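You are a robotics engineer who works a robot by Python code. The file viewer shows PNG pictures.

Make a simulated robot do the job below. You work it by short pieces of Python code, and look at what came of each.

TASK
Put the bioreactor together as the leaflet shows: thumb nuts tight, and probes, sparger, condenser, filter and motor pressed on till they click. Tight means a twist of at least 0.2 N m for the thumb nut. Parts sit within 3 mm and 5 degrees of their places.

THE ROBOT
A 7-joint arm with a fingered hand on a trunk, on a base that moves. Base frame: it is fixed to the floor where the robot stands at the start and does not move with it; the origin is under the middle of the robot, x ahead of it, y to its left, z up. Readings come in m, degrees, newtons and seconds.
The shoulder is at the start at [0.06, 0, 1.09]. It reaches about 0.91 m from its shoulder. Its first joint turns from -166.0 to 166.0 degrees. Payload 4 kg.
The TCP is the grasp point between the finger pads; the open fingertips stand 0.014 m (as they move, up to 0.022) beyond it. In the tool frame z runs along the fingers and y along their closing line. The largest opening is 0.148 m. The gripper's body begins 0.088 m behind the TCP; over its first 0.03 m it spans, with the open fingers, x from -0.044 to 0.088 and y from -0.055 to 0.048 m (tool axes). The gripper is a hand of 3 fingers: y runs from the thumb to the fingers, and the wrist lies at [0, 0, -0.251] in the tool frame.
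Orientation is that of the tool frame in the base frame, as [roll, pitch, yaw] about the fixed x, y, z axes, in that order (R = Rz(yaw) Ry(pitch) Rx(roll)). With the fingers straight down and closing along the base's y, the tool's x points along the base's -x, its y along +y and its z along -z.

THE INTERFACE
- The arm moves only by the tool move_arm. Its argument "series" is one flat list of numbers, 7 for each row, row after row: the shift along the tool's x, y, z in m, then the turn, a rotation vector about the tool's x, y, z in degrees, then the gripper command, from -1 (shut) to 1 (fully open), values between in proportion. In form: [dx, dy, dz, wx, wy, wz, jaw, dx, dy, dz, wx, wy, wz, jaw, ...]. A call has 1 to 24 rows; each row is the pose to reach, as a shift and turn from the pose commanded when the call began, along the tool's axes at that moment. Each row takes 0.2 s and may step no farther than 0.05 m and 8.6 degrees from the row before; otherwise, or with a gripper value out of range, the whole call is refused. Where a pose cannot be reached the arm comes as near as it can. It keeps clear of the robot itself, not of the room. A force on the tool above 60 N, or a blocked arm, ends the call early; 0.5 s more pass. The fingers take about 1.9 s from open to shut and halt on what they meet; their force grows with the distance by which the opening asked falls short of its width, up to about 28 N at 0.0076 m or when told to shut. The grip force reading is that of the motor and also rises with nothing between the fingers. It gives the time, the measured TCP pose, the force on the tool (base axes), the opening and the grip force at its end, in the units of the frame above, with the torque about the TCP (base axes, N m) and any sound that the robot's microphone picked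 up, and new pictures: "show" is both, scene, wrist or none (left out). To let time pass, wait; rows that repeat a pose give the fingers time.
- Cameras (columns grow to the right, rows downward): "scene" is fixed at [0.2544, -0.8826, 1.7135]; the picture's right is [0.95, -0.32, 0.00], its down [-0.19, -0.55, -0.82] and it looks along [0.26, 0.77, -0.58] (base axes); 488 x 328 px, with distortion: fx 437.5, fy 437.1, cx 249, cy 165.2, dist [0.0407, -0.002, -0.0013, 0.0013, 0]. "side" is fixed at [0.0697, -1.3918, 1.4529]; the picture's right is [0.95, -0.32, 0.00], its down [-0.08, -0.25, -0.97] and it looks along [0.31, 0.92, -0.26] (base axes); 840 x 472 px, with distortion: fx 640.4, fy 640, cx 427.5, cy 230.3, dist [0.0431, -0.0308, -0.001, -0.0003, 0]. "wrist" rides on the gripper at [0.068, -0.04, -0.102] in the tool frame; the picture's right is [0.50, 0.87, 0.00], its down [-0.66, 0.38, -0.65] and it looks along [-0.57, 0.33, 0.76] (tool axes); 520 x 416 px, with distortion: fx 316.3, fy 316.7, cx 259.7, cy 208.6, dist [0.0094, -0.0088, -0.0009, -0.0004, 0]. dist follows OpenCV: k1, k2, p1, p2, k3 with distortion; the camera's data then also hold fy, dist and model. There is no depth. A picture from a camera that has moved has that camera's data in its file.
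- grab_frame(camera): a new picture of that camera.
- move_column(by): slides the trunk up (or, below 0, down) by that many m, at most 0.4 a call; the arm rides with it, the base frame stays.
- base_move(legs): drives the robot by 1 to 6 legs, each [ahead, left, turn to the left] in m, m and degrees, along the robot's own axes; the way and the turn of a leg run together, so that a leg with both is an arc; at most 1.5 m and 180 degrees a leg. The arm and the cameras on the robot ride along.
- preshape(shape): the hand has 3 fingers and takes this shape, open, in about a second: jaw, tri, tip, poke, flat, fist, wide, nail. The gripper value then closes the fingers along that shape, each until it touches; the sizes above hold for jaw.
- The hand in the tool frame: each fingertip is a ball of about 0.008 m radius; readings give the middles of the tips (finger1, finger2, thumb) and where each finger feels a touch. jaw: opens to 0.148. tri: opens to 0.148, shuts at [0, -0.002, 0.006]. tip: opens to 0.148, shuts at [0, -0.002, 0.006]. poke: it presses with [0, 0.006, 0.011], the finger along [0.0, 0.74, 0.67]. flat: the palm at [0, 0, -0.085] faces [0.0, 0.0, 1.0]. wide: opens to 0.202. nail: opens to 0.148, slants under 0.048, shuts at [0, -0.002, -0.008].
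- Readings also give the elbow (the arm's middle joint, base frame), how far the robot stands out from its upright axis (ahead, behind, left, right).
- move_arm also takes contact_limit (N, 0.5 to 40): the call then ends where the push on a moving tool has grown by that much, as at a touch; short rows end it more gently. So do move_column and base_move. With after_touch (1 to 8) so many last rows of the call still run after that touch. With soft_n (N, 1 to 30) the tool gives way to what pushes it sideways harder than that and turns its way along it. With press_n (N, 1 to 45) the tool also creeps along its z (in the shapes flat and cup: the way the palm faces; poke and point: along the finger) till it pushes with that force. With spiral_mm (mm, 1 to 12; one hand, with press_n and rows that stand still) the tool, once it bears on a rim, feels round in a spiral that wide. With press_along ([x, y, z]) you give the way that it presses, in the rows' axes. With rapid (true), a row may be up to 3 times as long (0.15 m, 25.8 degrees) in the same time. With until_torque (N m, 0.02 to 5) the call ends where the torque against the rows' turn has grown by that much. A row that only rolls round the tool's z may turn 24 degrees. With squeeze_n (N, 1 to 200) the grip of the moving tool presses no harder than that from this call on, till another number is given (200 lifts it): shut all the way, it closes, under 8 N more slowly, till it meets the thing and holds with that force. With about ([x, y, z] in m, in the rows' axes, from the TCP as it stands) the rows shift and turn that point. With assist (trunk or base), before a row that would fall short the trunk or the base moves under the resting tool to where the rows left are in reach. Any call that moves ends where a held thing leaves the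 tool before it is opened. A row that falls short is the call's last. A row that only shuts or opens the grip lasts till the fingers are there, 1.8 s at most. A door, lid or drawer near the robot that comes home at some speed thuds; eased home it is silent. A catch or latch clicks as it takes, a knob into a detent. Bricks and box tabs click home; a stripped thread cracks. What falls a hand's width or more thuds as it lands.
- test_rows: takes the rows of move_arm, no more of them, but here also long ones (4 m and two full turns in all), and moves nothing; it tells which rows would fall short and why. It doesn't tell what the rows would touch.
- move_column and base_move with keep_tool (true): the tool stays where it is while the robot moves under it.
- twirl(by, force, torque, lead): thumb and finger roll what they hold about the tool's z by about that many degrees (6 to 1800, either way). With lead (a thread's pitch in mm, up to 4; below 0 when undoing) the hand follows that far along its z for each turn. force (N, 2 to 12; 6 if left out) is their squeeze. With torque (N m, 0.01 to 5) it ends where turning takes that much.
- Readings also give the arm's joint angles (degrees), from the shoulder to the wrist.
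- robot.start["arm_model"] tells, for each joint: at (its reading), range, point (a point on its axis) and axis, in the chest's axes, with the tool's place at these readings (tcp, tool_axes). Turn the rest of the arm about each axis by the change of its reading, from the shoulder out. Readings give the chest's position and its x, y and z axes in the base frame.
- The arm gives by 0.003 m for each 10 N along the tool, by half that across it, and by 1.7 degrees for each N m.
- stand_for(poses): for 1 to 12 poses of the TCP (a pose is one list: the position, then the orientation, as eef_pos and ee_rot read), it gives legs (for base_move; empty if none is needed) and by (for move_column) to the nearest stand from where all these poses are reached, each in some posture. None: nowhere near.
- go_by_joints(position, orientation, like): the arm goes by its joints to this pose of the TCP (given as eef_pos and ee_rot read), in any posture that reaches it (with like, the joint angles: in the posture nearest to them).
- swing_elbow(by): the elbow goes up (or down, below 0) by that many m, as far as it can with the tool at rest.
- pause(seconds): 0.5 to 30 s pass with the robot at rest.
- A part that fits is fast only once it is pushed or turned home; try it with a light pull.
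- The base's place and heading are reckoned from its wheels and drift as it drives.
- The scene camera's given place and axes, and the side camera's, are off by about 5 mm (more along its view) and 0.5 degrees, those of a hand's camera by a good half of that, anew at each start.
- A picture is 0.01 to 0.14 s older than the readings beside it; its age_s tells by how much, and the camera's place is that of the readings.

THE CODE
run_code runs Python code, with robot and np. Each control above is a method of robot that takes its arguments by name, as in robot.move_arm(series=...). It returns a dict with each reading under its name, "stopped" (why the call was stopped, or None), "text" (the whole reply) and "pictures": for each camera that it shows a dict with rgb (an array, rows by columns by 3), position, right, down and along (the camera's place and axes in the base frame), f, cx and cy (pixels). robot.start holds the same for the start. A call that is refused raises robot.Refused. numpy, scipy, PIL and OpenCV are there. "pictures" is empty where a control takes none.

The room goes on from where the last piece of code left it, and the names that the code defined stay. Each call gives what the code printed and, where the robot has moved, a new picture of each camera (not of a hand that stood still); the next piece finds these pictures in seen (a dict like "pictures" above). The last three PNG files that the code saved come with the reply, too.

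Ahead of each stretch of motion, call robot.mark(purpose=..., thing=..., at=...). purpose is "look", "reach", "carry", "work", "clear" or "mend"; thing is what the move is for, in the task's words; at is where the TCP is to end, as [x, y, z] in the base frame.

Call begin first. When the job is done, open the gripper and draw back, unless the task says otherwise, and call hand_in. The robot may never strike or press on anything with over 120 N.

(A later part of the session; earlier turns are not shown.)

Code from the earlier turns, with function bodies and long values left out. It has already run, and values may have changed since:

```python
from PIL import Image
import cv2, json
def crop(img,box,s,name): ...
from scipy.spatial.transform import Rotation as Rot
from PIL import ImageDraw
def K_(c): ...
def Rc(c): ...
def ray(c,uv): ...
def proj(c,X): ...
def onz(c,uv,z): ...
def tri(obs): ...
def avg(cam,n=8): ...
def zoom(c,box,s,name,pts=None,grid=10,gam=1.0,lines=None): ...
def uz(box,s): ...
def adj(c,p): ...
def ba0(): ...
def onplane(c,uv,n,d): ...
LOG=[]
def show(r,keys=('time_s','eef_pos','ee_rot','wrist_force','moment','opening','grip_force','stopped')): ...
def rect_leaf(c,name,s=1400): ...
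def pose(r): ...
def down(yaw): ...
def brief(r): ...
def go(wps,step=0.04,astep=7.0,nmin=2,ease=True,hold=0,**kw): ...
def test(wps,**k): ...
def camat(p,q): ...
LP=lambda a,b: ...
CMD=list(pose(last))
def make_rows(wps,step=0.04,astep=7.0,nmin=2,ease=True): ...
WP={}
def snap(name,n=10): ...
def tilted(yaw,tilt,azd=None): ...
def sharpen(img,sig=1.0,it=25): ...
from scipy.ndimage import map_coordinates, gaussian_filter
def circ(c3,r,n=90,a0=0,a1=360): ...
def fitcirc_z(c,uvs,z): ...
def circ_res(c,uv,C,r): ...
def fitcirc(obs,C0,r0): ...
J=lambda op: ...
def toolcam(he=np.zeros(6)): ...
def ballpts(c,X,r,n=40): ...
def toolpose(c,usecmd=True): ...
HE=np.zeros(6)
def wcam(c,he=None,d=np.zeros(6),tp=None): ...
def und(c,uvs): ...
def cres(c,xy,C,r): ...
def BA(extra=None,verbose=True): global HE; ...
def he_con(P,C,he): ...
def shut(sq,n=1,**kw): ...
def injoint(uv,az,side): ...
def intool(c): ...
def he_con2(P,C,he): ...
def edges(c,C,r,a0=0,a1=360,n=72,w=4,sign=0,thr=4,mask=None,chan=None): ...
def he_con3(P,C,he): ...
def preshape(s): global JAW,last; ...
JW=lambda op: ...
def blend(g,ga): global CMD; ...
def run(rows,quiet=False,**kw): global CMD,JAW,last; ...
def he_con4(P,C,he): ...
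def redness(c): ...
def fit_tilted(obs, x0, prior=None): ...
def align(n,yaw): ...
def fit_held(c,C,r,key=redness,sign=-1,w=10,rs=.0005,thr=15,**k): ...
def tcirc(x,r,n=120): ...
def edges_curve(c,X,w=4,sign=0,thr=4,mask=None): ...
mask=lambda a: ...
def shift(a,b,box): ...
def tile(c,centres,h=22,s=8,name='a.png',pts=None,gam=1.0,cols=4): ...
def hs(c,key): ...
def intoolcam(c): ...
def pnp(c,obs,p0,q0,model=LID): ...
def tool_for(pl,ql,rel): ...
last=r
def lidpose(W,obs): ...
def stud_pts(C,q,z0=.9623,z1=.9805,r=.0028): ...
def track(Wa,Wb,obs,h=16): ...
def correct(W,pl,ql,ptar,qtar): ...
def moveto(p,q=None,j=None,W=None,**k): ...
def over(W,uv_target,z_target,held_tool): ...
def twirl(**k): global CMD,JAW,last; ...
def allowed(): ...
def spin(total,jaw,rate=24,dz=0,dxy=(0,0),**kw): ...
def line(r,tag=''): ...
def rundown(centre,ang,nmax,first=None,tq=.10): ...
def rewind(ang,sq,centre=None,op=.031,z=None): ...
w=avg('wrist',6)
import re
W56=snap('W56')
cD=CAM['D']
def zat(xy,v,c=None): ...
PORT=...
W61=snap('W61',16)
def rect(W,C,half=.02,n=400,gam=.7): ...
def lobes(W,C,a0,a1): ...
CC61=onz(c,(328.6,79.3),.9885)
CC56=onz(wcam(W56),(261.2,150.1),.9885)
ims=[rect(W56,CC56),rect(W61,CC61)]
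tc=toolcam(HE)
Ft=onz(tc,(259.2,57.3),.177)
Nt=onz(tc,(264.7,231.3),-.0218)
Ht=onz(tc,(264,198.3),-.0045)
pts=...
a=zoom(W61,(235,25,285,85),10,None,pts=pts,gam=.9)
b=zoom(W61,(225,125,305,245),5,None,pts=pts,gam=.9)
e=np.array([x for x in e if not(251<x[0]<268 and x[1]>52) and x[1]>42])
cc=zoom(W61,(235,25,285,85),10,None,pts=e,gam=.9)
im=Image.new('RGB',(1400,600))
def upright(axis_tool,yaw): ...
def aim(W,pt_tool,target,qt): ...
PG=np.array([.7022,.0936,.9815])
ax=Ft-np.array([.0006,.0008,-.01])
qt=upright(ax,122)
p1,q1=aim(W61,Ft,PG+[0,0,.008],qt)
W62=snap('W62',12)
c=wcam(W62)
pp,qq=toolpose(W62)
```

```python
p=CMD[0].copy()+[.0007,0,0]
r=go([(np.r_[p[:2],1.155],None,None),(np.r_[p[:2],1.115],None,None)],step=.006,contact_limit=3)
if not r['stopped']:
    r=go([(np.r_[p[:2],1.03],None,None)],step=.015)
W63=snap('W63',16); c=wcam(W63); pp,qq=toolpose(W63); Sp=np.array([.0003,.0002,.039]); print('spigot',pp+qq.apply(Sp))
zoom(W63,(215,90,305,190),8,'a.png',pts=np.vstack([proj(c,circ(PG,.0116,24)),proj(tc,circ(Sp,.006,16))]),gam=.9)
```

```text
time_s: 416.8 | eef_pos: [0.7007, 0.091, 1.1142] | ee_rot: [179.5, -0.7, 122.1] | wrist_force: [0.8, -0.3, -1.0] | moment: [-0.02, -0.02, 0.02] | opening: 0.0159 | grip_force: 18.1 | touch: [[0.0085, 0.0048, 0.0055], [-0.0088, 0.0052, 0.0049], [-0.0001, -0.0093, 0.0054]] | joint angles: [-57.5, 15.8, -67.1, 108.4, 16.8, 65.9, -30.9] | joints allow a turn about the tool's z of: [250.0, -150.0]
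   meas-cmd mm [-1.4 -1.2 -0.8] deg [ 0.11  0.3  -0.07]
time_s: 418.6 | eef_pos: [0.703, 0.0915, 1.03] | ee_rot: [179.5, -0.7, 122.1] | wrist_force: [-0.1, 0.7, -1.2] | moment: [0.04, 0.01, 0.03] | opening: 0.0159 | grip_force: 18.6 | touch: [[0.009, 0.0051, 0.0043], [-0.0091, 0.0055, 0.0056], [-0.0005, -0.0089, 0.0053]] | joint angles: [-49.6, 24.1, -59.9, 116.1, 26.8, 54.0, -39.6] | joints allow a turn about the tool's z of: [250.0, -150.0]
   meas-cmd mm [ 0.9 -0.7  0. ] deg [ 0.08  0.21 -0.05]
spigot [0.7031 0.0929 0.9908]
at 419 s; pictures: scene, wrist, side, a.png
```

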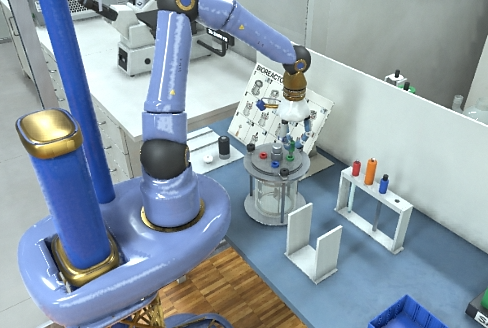

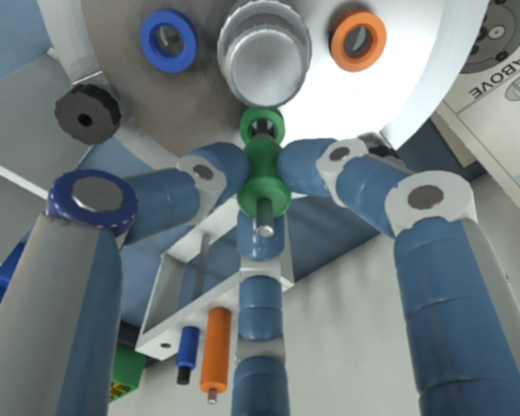

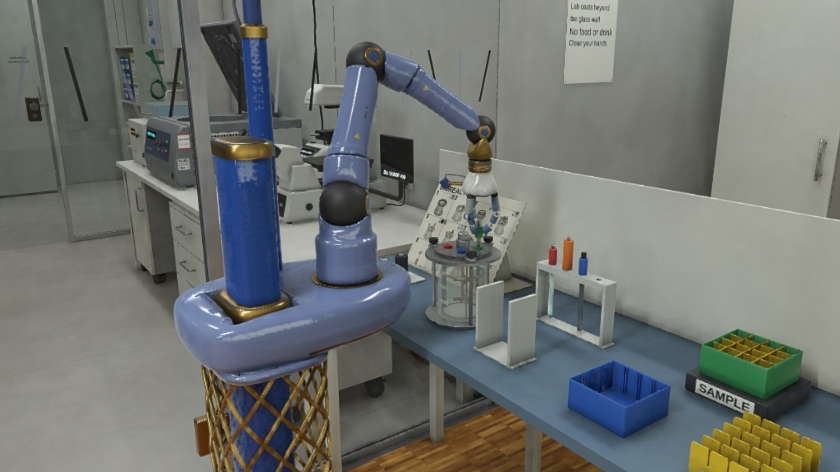

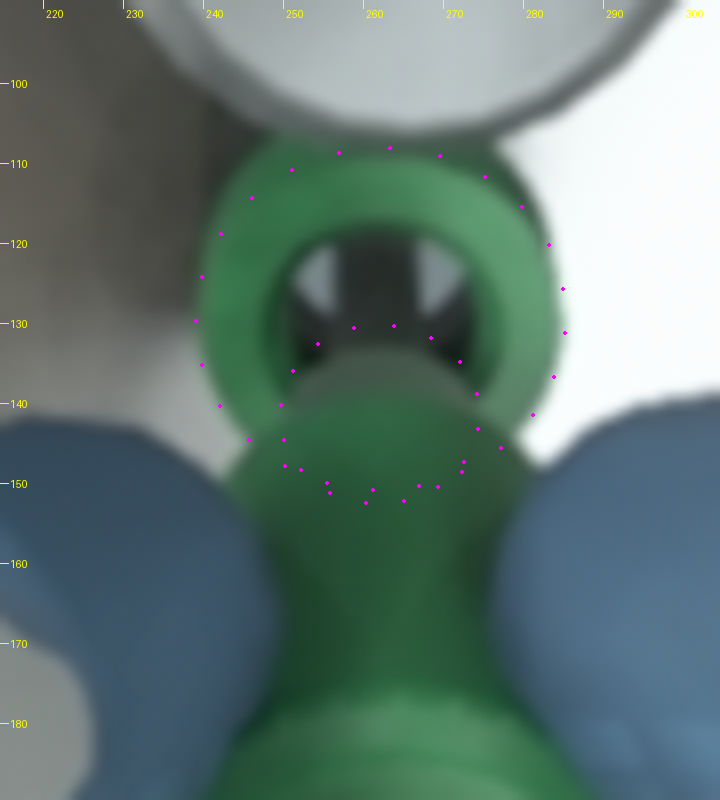

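```python
def lobes2(W,C,a0,a1,r0=.0118,r1=.0140):
    c=wcam(W); g=W['rgb'].astype(float).mean(2); A=np.arange(a0,a1,1.); rs=np.arange(r0,r1,.0001)
    out=[]
    for a in A:
        P=np.c_[C[0]+rs*np.cos(np.radians(a)),C[1]+rs*np.sin(np.radians(a)),np.full(len(rs),C[2])]
        v=map_coordinates(g,proj(c,P)[:,::-1].T,order=3)
        ends=np.c_[C[0]+np.array([.0100,.0158])*np.cos(np.radians(a)),C[1]+np.array([.0100,.0158])*np.sin(np.radians(a)),[C[2]]*2]
        vi,vo=map_coordinates(g,proj(c,ends)[:,::-1].T,order=1)
        out.append((r0+((vo-v)/(vo-vi)).mean()*(r1-r0))*1e3 if abs(vo-vi)>25 else np.nan)
    return A,np.array(out)
im=Image.new('RGB',(1440,600),'white'); dr=ImageDraw.Draw(im)
for j,(n,uv) in enumerate((('W56',(261.2,150.1)),('W61',(328.6,79.3)),('W62',(332.2,87.6)))):
    W=WP[n]; g=gaussian_filter(W['rgb'].astype(float).mean(2),1); u,v=int(round(uv[0])),int(round(uv[1])); sub=g[v-6:v+7,u-6:u+7]; wgt=np.clip(np.percentile(sub,25)-sub,0,None); yy,xx=np.mgrid[-6:7,-6:7]
    uvc=(u+(wgt*xx).sum()/wgt.sum(),v+(wgt*yy).sum()/wgt.sum()); C=onz(wcam(W),uvc,.9885)
    A,o=lobes2(W,C,-180,180); ok=np.isfinite(o)&(np.abs(A)<125); t=np.radians(A[ok])
    M=np.c_[np.ones(len(t)),np.cos(t),np.sin(t),np.cos(2*t),np.sin(2*t),np.cos(12*t),np.sin(12*t)]; s=np.linalg.lstsq(M,o[ok],rcond=None)[0]
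    print(n,np.round(uvc,1),C,ok.sum(),'amp',np.hypot(*s[-2:]).round(2),'phase',(np.degrees(np.arctan2(s[-1],s[-2]))/12%30).round(1))
    for a,x in zip(A,o):
        if np.isfinite(x): X,Y=(a+180)*4,100+200*j-(x-12.9)*90; dr.ellipse([X-1,Y-1,X+1,Y+1],fill='black')
for a in range(0,360,30): dr.line([a*4,0,a*4,600],fill='gray'); dr.text((a*4+2,2),str(a-180),fill='red')
im.save('a.png')
```

```text
W56 [260.9 148.7] [0.7509 0.1388 0.9885] 102 amp 0.11 phase 1.6
W61 [328.7  80.1] [0.7524 0.139  0.9885] 85 amp 0.05 phase 1.0
W62 [333.1  87. ] [0.7522 0.1393 0.9885] 143 amp 0.12 phase 25.1
at 419 s; pictures: a.png
```

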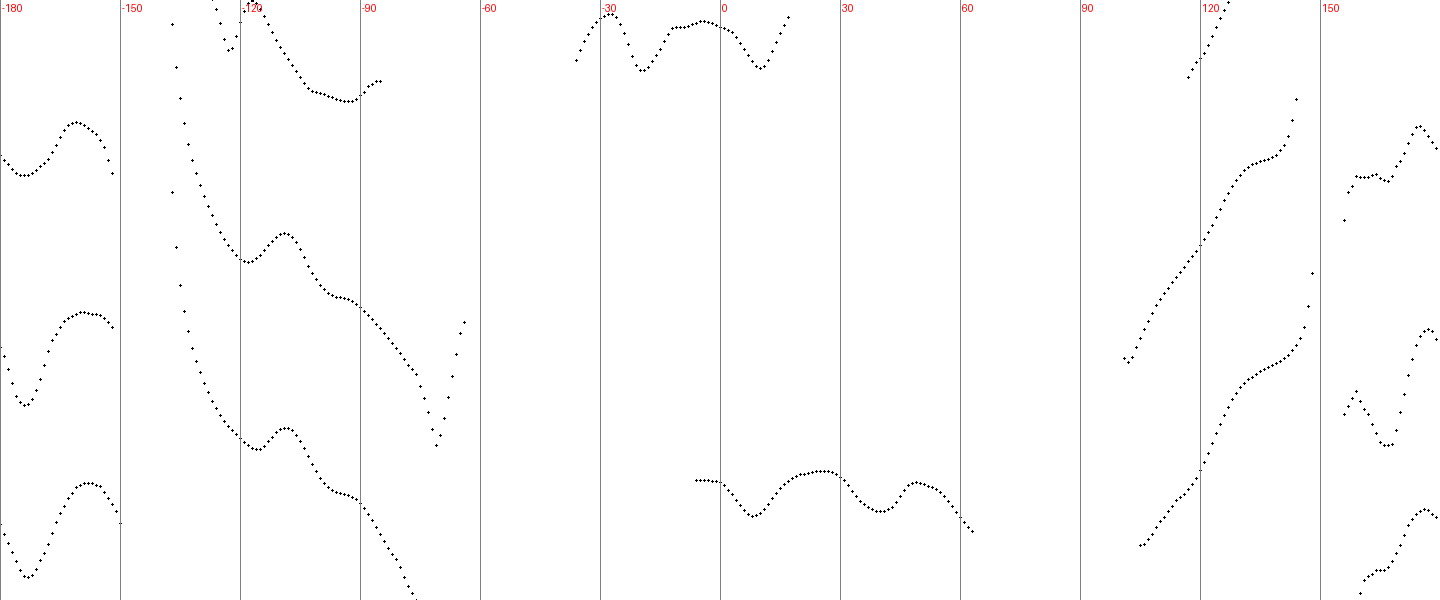

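```python
L=[('W51',(261.6,194.6),.9875),('W52',(259.5,186.5),.9875),('W63',(84.5,121),.988),('W53',(259.1,142.3),.9885),('W54',(267.3,187.4),.9885),('W55',(268.4,187.6),.9885),('W56',(261.2,150.1),.9885),('W62',(333,87),.9885)]
ims=[]
for n,uv,z in L:
    W=WP[n]; C=onz(wcam(W),uv,z); im=Image.fromarray(rect(W,C,n=360,half=.018,gam=.6)); d=ImageDraw.Draw(im)
    for a in range(0,360,30):
        ca,sa=np.cos(np.radians(a)),np.sin(np.radians(a)); d.line([180+140*ca,180-140*sa,180+160*ca,180-160*sa],fill=(255,0,255))
    d.text((3,3),n+' %.0f'%W['meas'][1].as_euler('xyz',degrees=True)[2],fill='yellow'); ims.append(np.array(im))
Image.fromarray(np.vstack([np.hstack(ims[:4]),np.hstack(ims[4:])])).save('a.png')
```

```text
at 419 s; pictures: a.png
```

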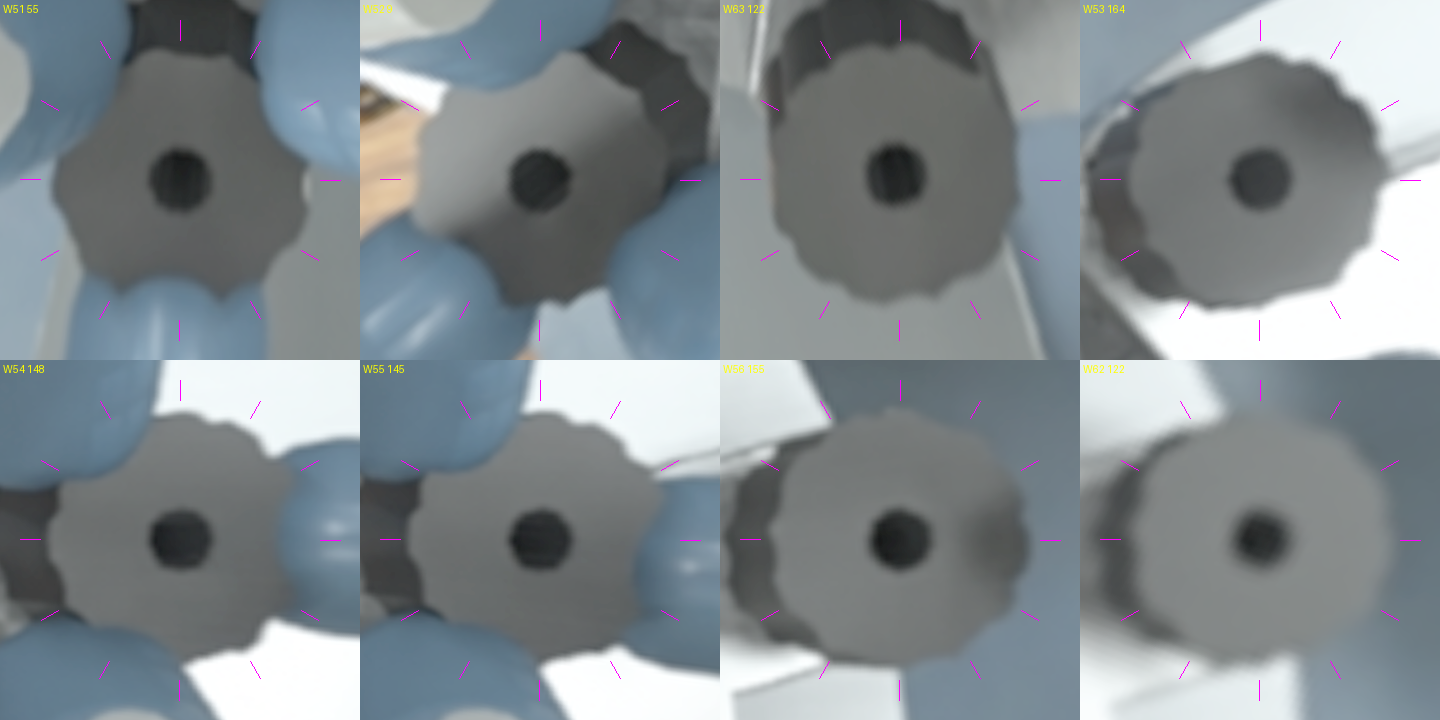

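```python
ims=[]
for n in ['W38','W39','W40','W41','W42','W44','W45','W46','W47']:
    W=WP[n]; print(n,W['meas'][0],W['meas'][1].as_euler('xyz',degrees=True).round(1),W['joints'])
    im=zoom(W,(100,0,420,320),1,None,grid=0); ImageDraw.Draw(im).text((3,3),n,fill='yellow'); ims.append(np.array(im))
ims.append(np.zeros_like(ims[0]))
Image.fromarray(np.vstack([np.hstack(ims[:5]),np.hstack(ims[5:])])).save('a.png')
for t in LOG:
    d=dict(l.split(': ',1) for l in t.split('\n') if ': ' in l)
    if 225<float(d.get('time_s',0))<245: print(t.replace('\n',' | ')[:520],'...',t.split('\n')[-1][:400],'\n')
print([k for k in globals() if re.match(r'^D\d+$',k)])
```

```text
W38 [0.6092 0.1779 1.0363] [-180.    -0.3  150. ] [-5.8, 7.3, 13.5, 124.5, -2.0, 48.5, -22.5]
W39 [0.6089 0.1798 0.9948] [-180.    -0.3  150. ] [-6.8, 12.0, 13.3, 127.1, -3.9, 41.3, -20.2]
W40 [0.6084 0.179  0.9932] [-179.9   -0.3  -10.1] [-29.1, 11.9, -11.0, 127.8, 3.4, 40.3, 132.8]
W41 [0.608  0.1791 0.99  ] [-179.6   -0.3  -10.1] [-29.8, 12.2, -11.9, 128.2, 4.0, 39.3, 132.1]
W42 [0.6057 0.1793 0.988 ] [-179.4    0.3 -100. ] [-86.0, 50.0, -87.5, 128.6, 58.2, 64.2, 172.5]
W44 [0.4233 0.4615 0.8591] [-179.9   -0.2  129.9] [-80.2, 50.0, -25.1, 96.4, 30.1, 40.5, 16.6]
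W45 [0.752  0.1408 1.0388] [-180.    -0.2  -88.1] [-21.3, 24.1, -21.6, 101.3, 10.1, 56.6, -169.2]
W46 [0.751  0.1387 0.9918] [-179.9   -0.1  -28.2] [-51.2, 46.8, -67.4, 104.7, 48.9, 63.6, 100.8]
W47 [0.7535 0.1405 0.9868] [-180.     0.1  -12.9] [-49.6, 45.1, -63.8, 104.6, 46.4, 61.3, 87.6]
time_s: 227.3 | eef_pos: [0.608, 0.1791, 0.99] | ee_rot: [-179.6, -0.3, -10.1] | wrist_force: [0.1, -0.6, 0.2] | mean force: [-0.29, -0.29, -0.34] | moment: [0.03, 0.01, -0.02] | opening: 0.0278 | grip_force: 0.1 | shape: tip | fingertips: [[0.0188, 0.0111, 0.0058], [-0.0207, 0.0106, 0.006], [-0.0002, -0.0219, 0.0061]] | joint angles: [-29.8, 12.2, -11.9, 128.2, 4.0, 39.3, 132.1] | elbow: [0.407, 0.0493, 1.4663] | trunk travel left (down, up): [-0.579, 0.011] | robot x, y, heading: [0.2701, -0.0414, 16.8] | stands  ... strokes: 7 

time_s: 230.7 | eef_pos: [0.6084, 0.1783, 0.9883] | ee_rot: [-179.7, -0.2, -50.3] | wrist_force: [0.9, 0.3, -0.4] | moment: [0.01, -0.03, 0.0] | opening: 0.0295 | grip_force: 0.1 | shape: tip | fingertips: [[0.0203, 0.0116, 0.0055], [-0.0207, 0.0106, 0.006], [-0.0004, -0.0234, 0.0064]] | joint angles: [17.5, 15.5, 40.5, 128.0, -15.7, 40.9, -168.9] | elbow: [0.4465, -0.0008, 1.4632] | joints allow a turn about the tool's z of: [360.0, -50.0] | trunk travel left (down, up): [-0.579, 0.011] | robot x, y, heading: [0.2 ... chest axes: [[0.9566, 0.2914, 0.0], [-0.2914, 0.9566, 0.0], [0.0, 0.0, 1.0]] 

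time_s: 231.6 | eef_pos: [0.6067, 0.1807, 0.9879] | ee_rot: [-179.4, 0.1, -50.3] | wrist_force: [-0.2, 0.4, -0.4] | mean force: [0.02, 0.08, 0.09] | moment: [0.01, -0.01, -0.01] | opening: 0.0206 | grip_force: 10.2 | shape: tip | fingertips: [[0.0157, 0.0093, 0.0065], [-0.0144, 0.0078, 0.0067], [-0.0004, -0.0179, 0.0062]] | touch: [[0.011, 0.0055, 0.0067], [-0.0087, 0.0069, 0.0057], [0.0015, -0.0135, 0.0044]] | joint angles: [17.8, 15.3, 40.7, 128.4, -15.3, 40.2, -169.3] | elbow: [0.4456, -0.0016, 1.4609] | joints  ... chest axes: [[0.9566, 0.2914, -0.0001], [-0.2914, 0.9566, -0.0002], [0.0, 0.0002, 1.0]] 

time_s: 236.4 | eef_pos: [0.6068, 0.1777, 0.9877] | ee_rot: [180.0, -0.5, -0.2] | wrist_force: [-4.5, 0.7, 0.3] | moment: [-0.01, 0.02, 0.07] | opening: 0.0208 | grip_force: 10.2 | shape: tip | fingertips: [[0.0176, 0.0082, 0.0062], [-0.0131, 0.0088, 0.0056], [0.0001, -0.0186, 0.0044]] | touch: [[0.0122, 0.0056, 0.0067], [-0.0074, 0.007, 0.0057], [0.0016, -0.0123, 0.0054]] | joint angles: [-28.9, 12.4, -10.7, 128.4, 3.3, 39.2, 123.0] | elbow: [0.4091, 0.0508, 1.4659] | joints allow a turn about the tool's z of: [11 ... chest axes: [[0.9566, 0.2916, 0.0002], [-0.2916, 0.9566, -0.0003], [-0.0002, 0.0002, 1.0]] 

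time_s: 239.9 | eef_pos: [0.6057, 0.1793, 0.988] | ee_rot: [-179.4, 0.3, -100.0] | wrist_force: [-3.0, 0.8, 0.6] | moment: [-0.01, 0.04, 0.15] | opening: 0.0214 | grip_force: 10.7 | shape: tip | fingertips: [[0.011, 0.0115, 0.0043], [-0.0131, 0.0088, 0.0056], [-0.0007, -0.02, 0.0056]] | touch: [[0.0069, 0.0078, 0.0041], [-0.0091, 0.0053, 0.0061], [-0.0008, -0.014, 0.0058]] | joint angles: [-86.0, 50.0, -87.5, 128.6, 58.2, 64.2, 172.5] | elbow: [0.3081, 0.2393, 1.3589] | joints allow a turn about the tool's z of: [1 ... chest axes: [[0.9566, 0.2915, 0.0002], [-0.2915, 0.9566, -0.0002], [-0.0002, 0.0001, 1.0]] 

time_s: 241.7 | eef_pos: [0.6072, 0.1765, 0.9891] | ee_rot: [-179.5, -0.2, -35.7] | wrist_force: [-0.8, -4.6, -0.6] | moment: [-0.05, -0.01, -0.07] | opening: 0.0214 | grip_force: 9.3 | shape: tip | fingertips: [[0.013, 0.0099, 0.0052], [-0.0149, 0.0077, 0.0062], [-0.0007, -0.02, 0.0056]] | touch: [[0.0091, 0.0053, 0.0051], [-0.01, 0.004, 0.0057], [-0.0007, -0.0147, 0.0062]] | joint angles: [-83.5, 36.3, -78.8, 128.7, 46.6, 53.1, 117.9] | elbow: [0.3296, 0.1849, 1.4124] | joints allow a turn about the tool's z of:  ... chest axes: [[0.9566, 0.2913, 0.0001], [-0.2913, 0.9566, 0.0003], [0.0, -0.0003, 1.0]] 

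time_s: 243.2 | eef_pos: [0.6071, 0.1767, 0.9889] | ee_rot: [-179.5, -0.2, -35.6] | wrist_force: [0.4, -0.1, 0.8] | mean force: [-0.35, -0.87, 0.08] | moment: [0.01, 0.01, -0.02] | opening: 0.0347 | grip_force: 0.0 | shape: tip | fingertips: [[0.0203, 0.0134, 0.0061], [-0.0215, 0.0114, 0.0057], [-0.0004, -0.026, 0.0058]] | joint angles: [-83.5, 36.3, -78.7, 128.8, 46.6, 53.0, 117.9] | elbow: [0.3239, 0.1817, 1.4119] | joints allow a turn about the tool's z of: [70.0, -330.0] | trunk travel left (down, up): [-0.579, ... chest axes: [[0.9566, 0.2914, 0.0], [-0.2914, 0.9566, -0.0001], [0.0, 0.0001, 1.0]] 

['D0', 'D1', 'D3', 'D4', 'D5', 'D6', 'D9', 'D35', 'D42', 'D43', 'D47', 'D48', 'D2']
at 419 s; pictures: a.png
```

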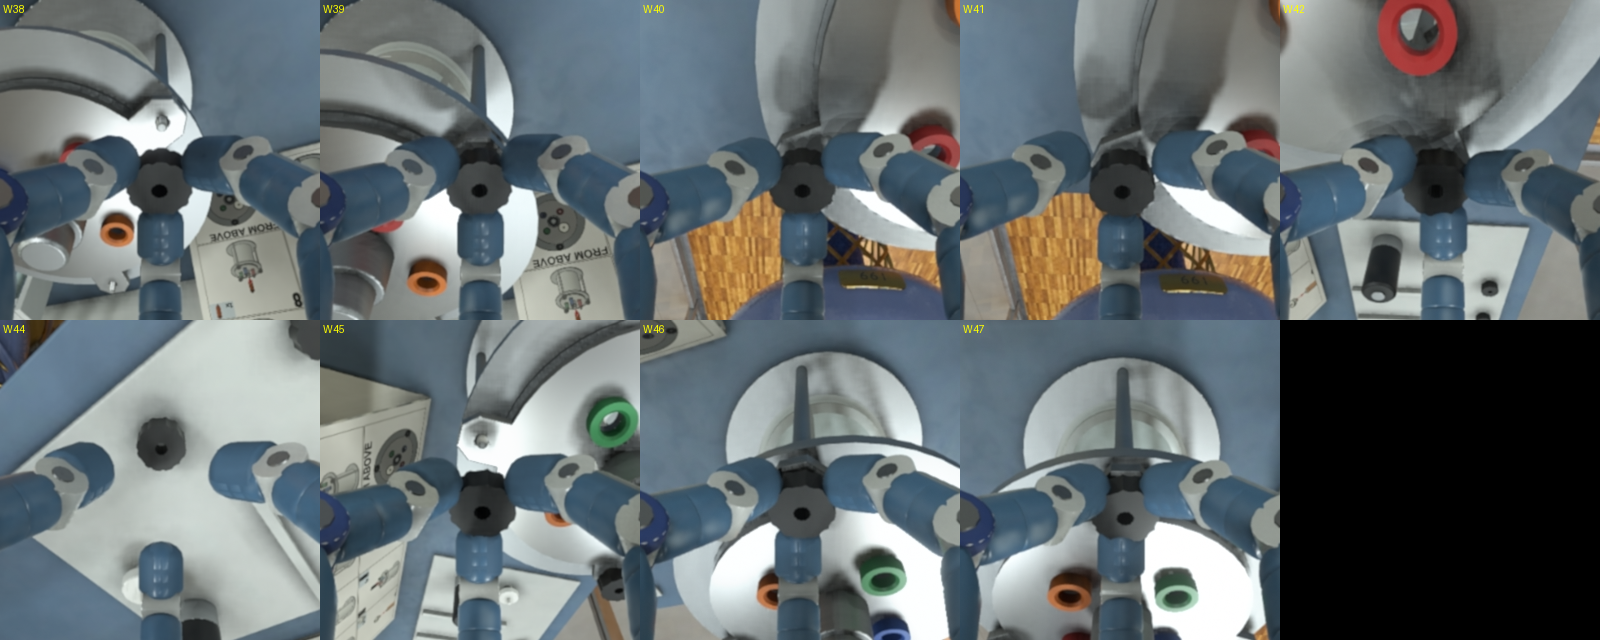

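```python
robot.mark(purpose='work',thing='green sparger',at=[.7022,.0925,1.005])
p=CMD[0].copy()+[-.0006,.0005,0]
r=go([(np.r_[p[:2],1.022],None,None),(np.r_[p[:2],1.001],None,None)],step=.004,contact_limit=5)
```

```text
time_s: 420.8 | eef_pos: [0.701, 0.0922, 1.0061] | ee_rot: [179.5, -0.7, 122.1] | wrist_force: [0.5, -0.7, -0.4] | moment: [0.0, 0.01, -0.01] | opening: 0.0159 | grip_force: 18.1 | touch: [[0.0101, 0.0051, 0.0049], [-0.0095, 0.0049, 0.0049], [-0.0001, -0.0085, 0.0052]] | joint angles: [-47.0, 26.2, -56.8, 117.9, 29.7, 50.6, -41.7] | joints allow a turn about the tool's z of: [250.0, -150.0] | heard: snap | stopped in row 8: the force on the tool changed by as much as was asked; the commanded pose now lies on the row's line, as far along as the tool got
   meas-cmd mm [-0.8 -0.3  5.1] deg [ 0.05  0.15 -0.03]
   (CMD reset)
at 421 s; pictures: scene, wrist, side
```

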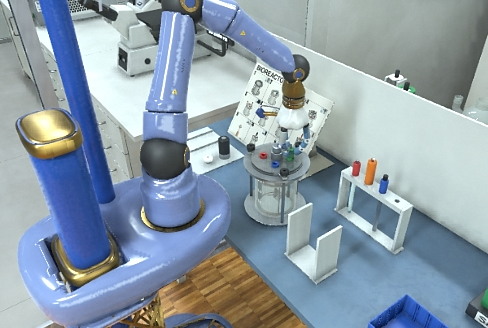

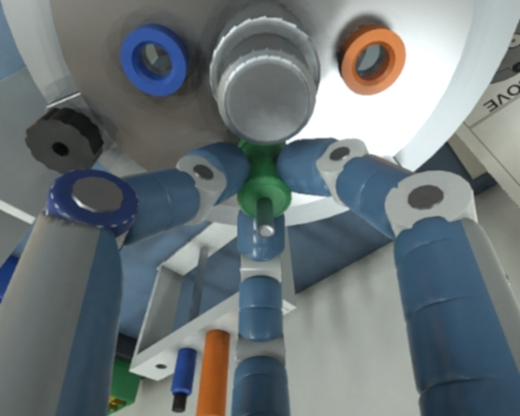

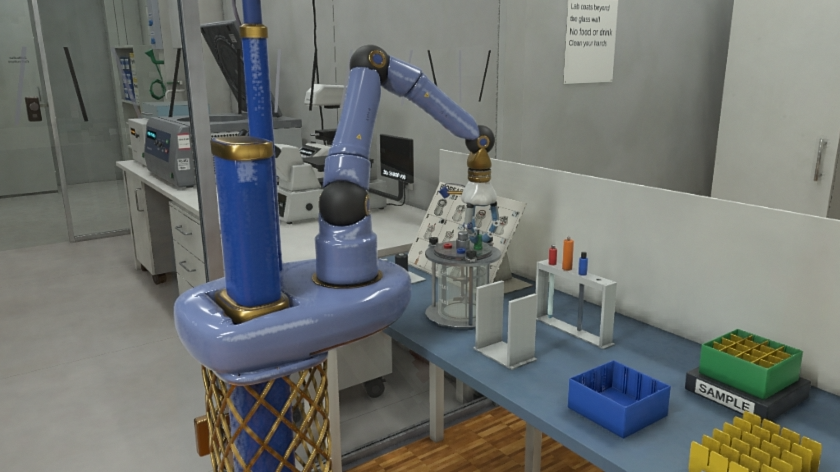

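```python
def pull(z0,n=3.0,up=.004):
    dz=z0-CMD[0][2]
    rows=[[0,0,-dz,0,0,0,-1]] if abs(dz)>.0005 else []
    if rows: run(rows,quiet=True); line(last,'relax')
    rows=[[0,0,-up*(i+1)/6,0,0,0,-1] for i in range(6)]
    return run(rows,contact_limit=n)
r=run([[0,0,0,0,0,0,-1]]*3,press_n=10)
```

```text
time_s: 421.5 | eef_pos: [0.7027, 0.0914, 1.0053] | ee_rot: [179.4, -0.6, 122.1] | wrist_force: [-1.3, 0.6, 10.1] | mean force: [-0.8, 0.52, 6.92] | moment: [-0.01, -0.01, 0.01] | opening: 0.016 | grip_force: 17.4 | touch: [[0.0113, 0.005, 0.0051], [-0.0084, 0.0051, 0.0049], [0.0, -0.0092, 0.005]] | joint angles: [-46.8, 26.3, -56.6, 117.9, 29.8, 50.4, -41.8] | joints allow a turn about the tool's z of: [250.0, -150.0]
   meas-cmd mm [ 1.7 -0.8 -0.8] deg [-0.03 -0.14 -0.  ]
   (CMD reset)
at 422 s; pictures: scene, wrist, side
```

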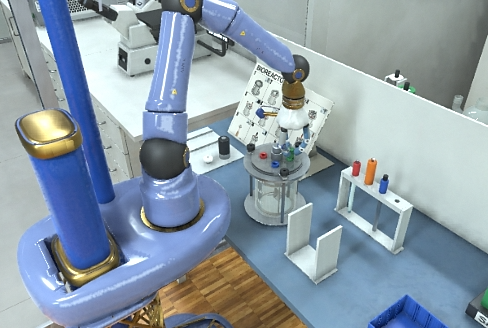

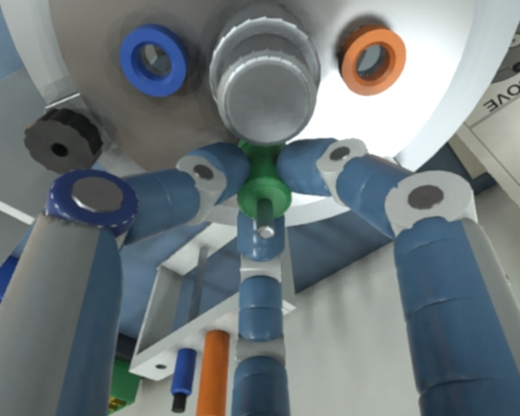

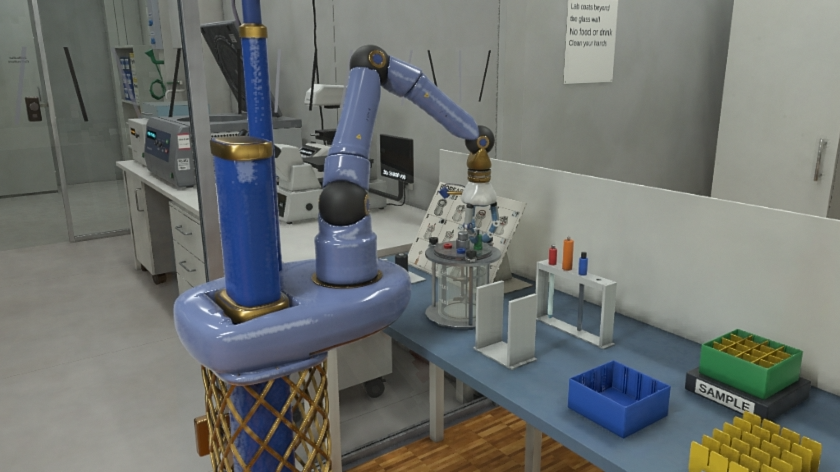

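```python
r=run([[0,0,-.001,0,0,0,-1],[0,0,-.002,0,0,0,-1],[0,0,-.002,0,0,0,-1],[0,0,-.002,0,0,0,-1]])
```

```text
time_s: 422.4 | eef_pos: [0.7028, 0.0916, 1.0056] | ee_rot: [179.4, -0.5, 122.0] | wrist_force: [-2.3, -1.8, 4.1] | mean force: [-1.05, -2.04, 3.74] | moment: [-0.02, 0.01, 0.02] | opening: 0.016 | grip_force: 18.5 | touch: [[0.009, 0.0054, 0.005], [-0.0086, 0.0053, 0.0051], [-0.0003, -0.0095, 0.0047]] | joint angles: [-46.9, 26.3, -56.6, 117.8, 29.7, 50.5, -41.6] | joints allow a turn about the tool's z of: [250.0, -150.0]
   meas-cmd mm [ 0.1  0.2 -1.7] deg [-0.08 -0.05 -0.1 ]
at 422 s; pictures: scene, wrist, side
```

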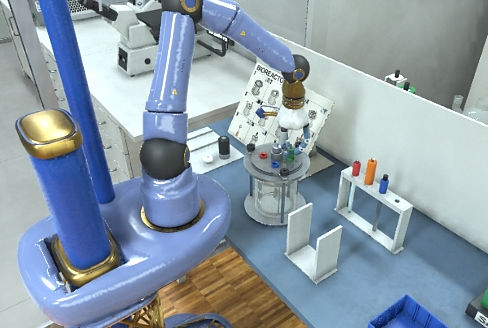

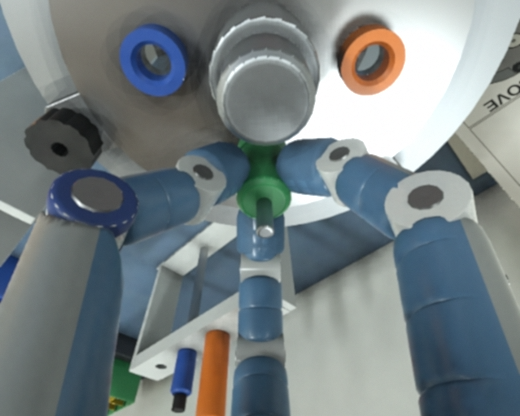

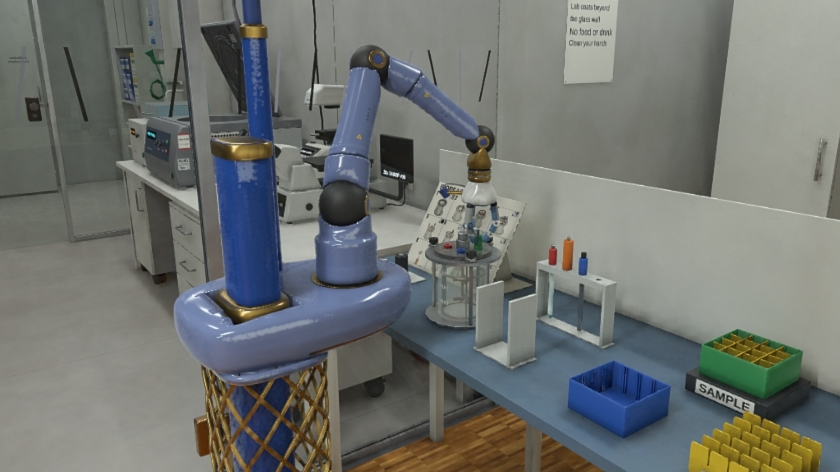

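```python
r=run([[0,0,-.0013,0,0,0,-1],[0,0,-.0025,0,0,0,-1],[0,0,-.0025,0,0,0,-1],[0,0,-.0025,0,0,0,-1]])
```

```text
time_s: 423.3 | eef_pos: [0.7016, 0.0927, 1.0052] | ee_rot: [179.4, -0.6, 122.0] | wrist_force: [0.7, 2.1, -1.5] | mean force: [0.45, 1.53, -2.24] | moment: [-0.02, 0.0, 0.0] | opening: 0.0159 | grip_force: 17.8 | touch: [[0.01, 0.0055, 0.0047], [-0.0098, 0.0055, 0.0044], [-0.0005, -0.009, 0.0051]] | joint angles: [-46.9, 26.1, -56.7, 118.0, 29.5, 50.5, -41.6] | joints allow a turn about the tool's z of: [250.0, -150.0]
   meas-cmd mm [-1.1  1.4 -4.6] deg [-0.  -0.  -0.1]
at 423 s; pictures: scene, wrist, side
```

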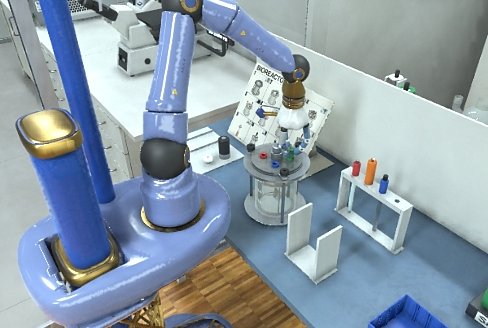

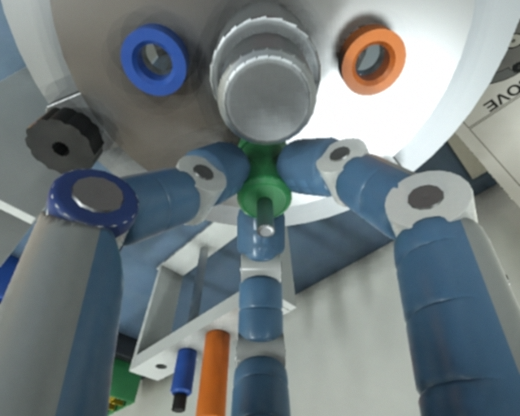

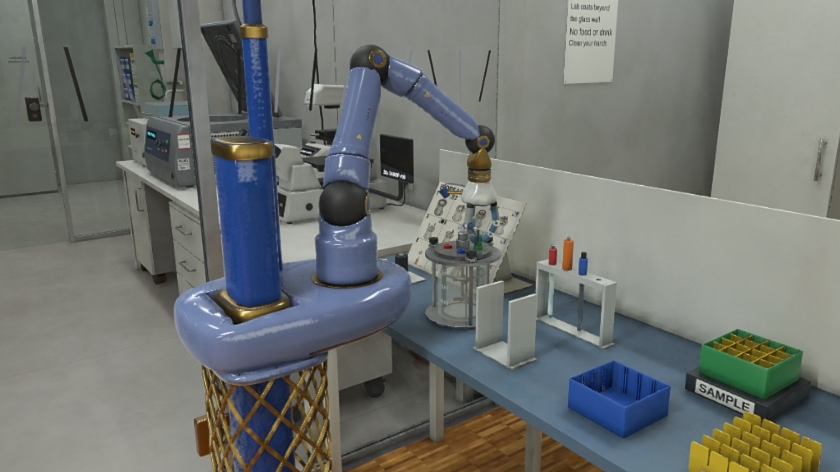

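```python
pm,qm=pose(last); CMD=[pm+[0,0,.0007],qm]
robot.mark(purpose='clear',thing='green sparger',at=[.702,.093,1.05])
r=run([[0,0,0,0,0,0,J(.036)]],quiet=True); line(r); CMD=list(pose(r))
Bc=np.array([.8990,-.0980])
robot.mark(purpose='reach',thing='blue probe',at=[*Bc,.979])
wps=[([.702,.092,1.05],None,J(.038)),([.80,-.03,1.075],down(105),None),([Bc[0]-.002,Bc[1]-.002,1.04],down(90),J(.038))]
r=go(wps,step=.035)
W64=snap('W64'); c=wcam(W64)
pts=np.vstack([proj(c,circ([*Bc,z],rr,20)) for z,rr in ((.9995,.006),(.983,.01),(.9437,.01))])
zoom(W64,(200,40,320,200),6,'a.png',gam=.8,pts=pts)
S2=avg('side',12); zoom(S2,(420,210,510,330),8,'b.png')
```

```text
424.5 [0.7013, 0.093, 1.0057] yaw 122.0 F [0.4, -0.9, -0.2] M [0.03, -0.04, 0.04] grip 0.1 j [-47 -57 -42] None
time_s: 427.2 | eef_pos: [0.8963, -0.0987, 1.0388] | ee_rot: [-180.0, 0.0, 90.1] | wrist_force: [0.9, 0.3, -0.6] | moment: [-0.03, -0.05, 0.03] | opening: 0.0379 | grip_force: 0.1 | joint angles: [-2.4, 53.6, -54.6, 66.9, 42.0, 78.7, -30.6] | joints allow a turn about the tool's z of: [210.0, -160.0]
   meas-cmd mm [-0.7  1.3 -1.2] deg [0.  0.  0.1]
at 427 s; pictures: scene, wrist, side, a.png, b.png
```

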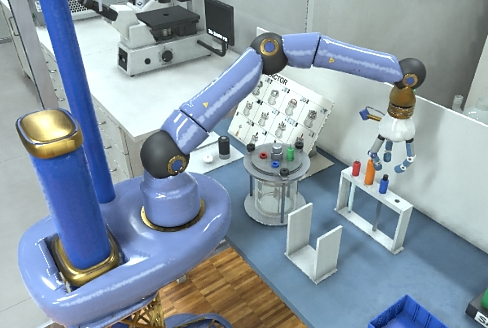

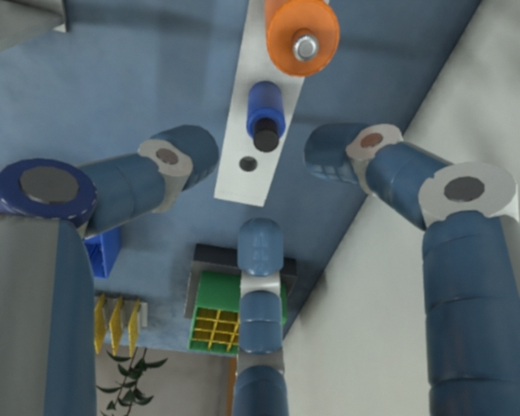

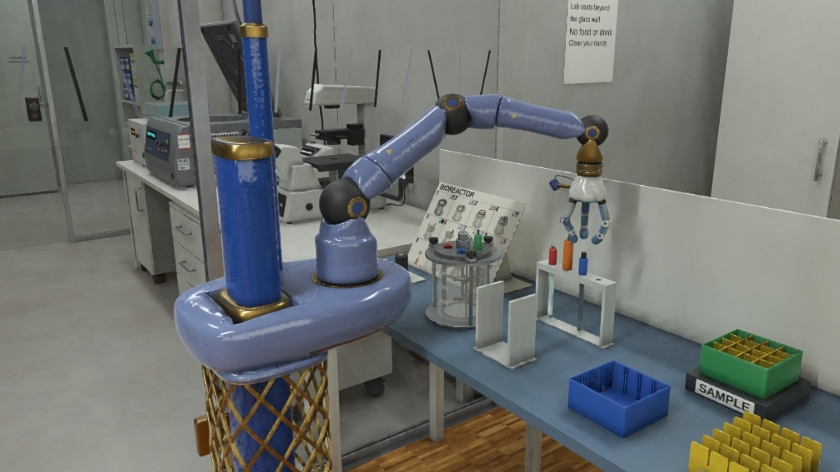

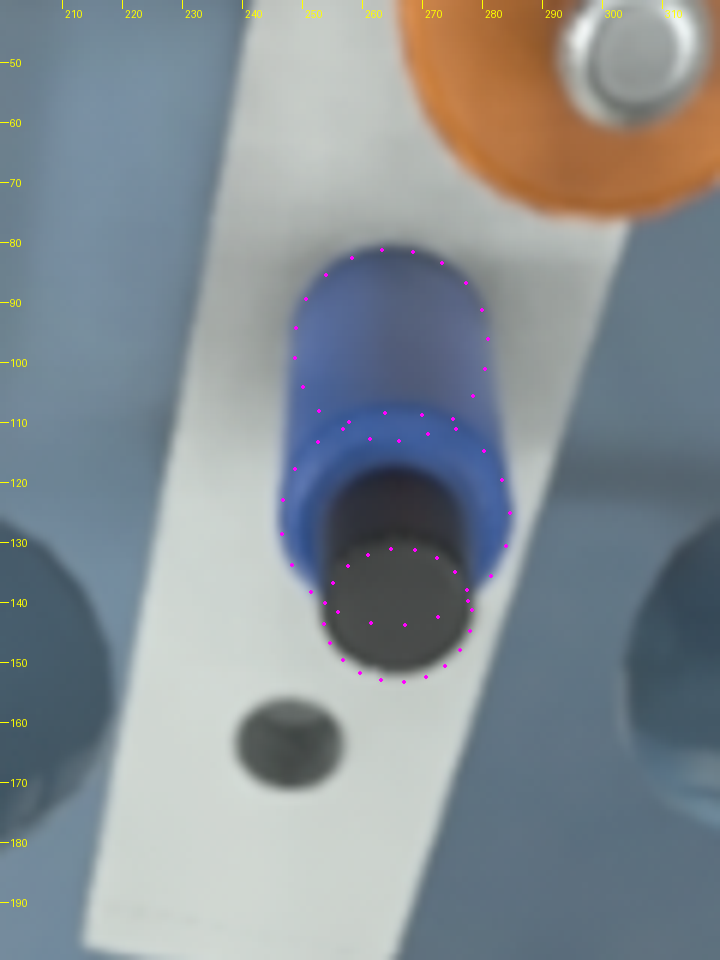

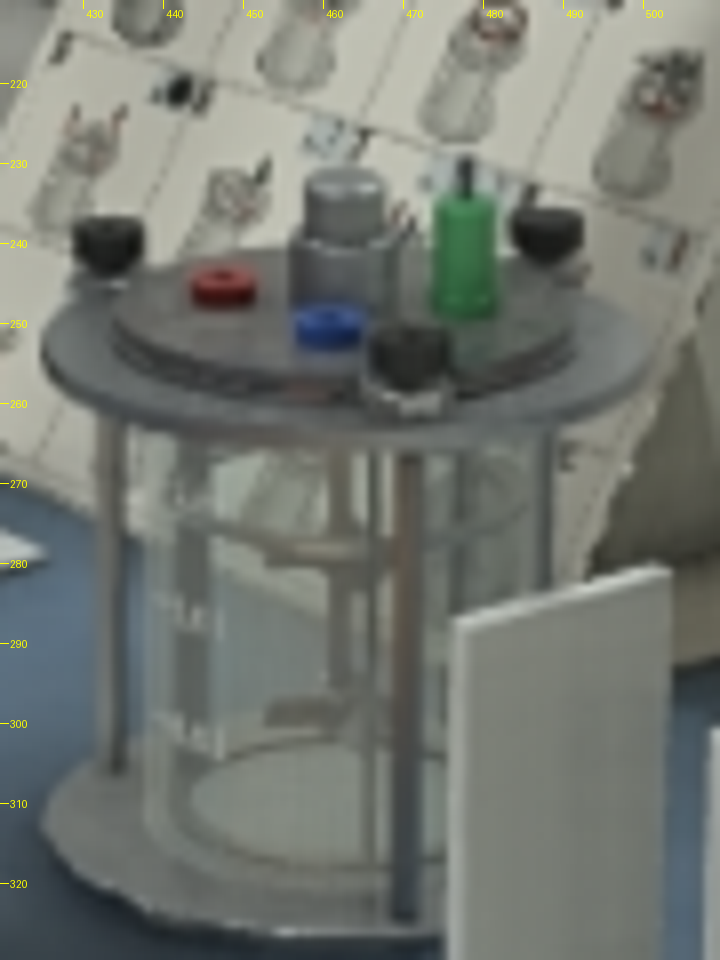

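```python
c=wcam(W64); Bc=onz(c,(265.2,124.7),.983)[:2]; print(Bc,onz(c,(265.7,140.3),.9995),onz(c,(264.4,96.6),.9437),'orange',onz(c,(305.7,48),1.0275))
p=np.r_[Bc,.979]-(toolpose(W64)[0]-CMD[0])-[.0008,0,0]
r=go([(p+[0,0,.03],down(90),None),(p,down(90),None)],step=.018)
W65=snap('W65'); c=wcam(W65); print(toolpose(W65)[0])
pts=np.vstack([proj(c,circ([*Bc,z],rr,20)) for z,rr in ((.9995,.006),(.983,.01),(.9437,.01))])
zoom(W65,(180,100,340,260),5,'a.png',gam=.8,pts=pts)
```

```text
[ 0.8983 -0.097 ] [ 0.8983 -0.0971  0.9995] [ 0.8985 -0.0975  0.9437] orange [ 0.8844 -0.0499  1.0275]
time_s: 428.4 | eef_pos: [0.8995, -0.0976, 0.9815] | ee_rot: [179.9, 0.1, 90.2] | wrist_force: [0.6, 0.7, 0.7] | moment: [0.01, -0.02, 0.01] | opening: 0.0379 | grip_force: 0.1 | joint angles: [-2.3, 57.0, -51.4, 70.9, 43.8, 71.5, -32.1] | joints allow a turn about the tool's z of: [210.0, -190.0]
   meas-cmd mm [ 2.3 -0.1  2.4] deg [-0.1 -0.1  0.2]
[ 0.8991 -0.0974  0.9808]
at 428 s; pictures: scene, wrist, side, a.png
```

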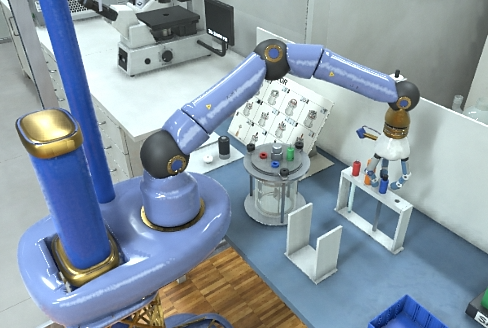

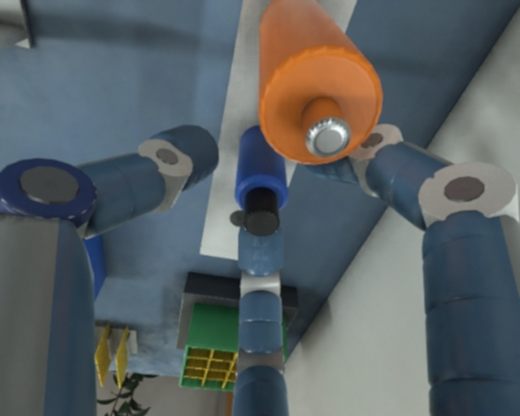

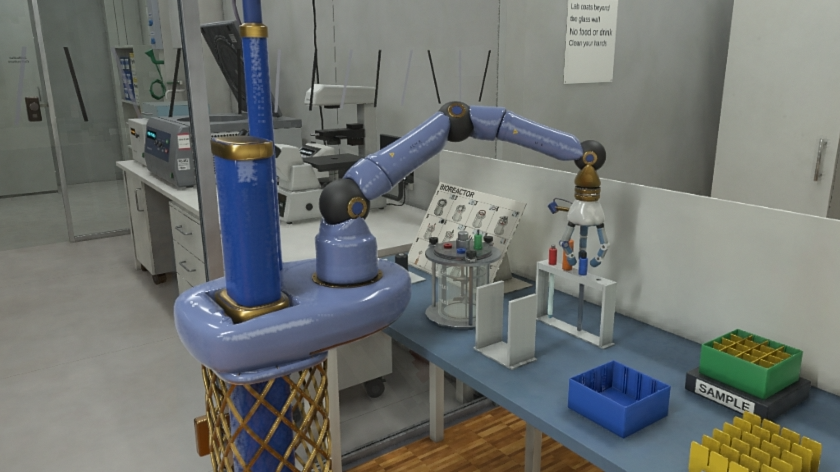

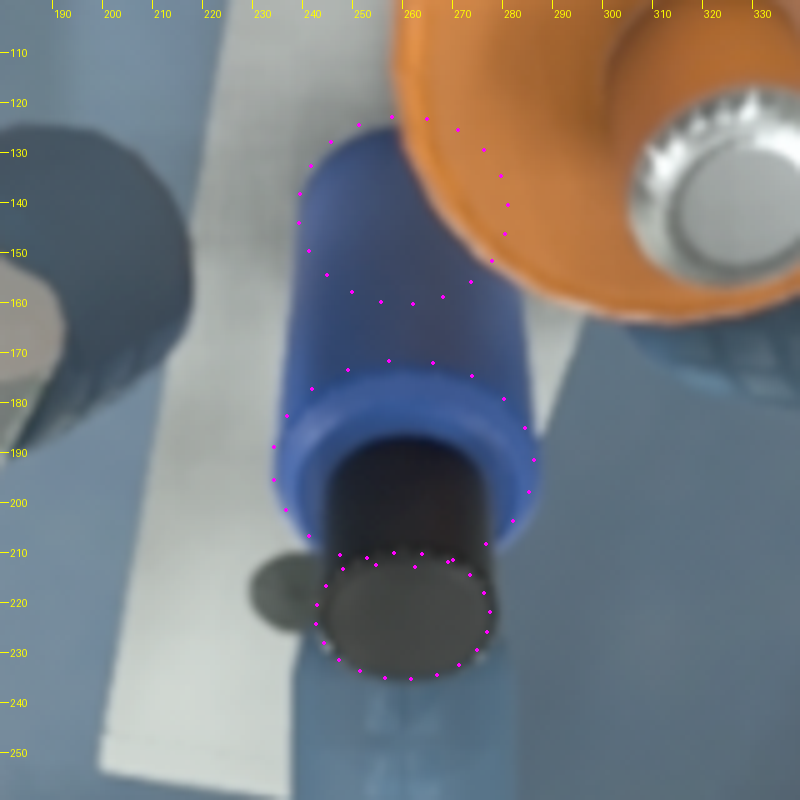

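```python
r=run([[0,0,.002,0,0,0,J(.03)],[0,0,.002,0,0,0,-1]],squeeze_n=16); print(r['fingertips'])
zg=r['eef_pos'][2]
robot.mark(purpose='carry',thing='blue probe',at=[*PORT['blue'][:2],1.017])
p=CMD[0].copy()
r=go([(np.r_[p[:2]-[.0005,.0005],1.143],None,None)],step=.012,contact_limit=5)
W66=snap('W66'); S2=avg('side',12)
col=np.array([[*Bc,z] for z in np.arange(.9437,1.16,.02)])
zoom(S2,(560,185,610,290),8,'b.png',pts=proj(cD,col))
zoom(W66,(215,15,305,245),4,'a.png',gam=.8)
```

```text
time_s: 429.9 | eef_pos: [0.9004, -0.0976, 0.9796] | ee_rot: [179.9, 0.1, 90.2] | wrist_force: [0.2, -0.3, 0.0] | moment: [0.02, 0.01, 0.02] | opening: 0.0166 | grip_force: 11.5 | touch: [[0.0084, 0.0044, 0.0061], [-0.0098, 0.0049, 0.0059], [0.0002, -0.0104, 0.0049]] | joint angles: [-2.3, 57.2, -51.3, 70.9, 43.8, 71.3, -32.1] | joints allow a turn about the tool's z of: [210.0, -190.0]
   meas-cmd mm [ 2.6 -0.   1.9] deg [-0.07 -0.07  0.14]
[[0.0122, 0.0083, 0.0054], [-0.0143, 0.0089, 0.0058], [0.0005, -0.0152, 0.0051]]
time_s: 436.9 | eef_pos: [0.8994, -0.0998, 1.1443] | ee_rot: [179.9, 0.1, 90.2] | wrist_force: [-0.7, -0.1, -0.7] | moment: [0.01, 0.03, -0.02] | opening: 0.0171 | grip_force: 15.9 | touch: [[0.0088, 0.006, 0.0054], [-0.0096, 0.0058, 0.0046], [-0.0001, -0.0107, 0.0048]] | joint angles: [2.4, 49.3, -54.3, 51.5, 38.1, 93.3, -25.2] | joints allow a turn about the tool's z of: [200.0, -160.0]
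   meas-cmd mm [ 1.7 -1.7  1.3] deg [-0.05 -0.05  0.1 ]
at 437 s; pictures: scene, wrist, side, b.png, a.png
```

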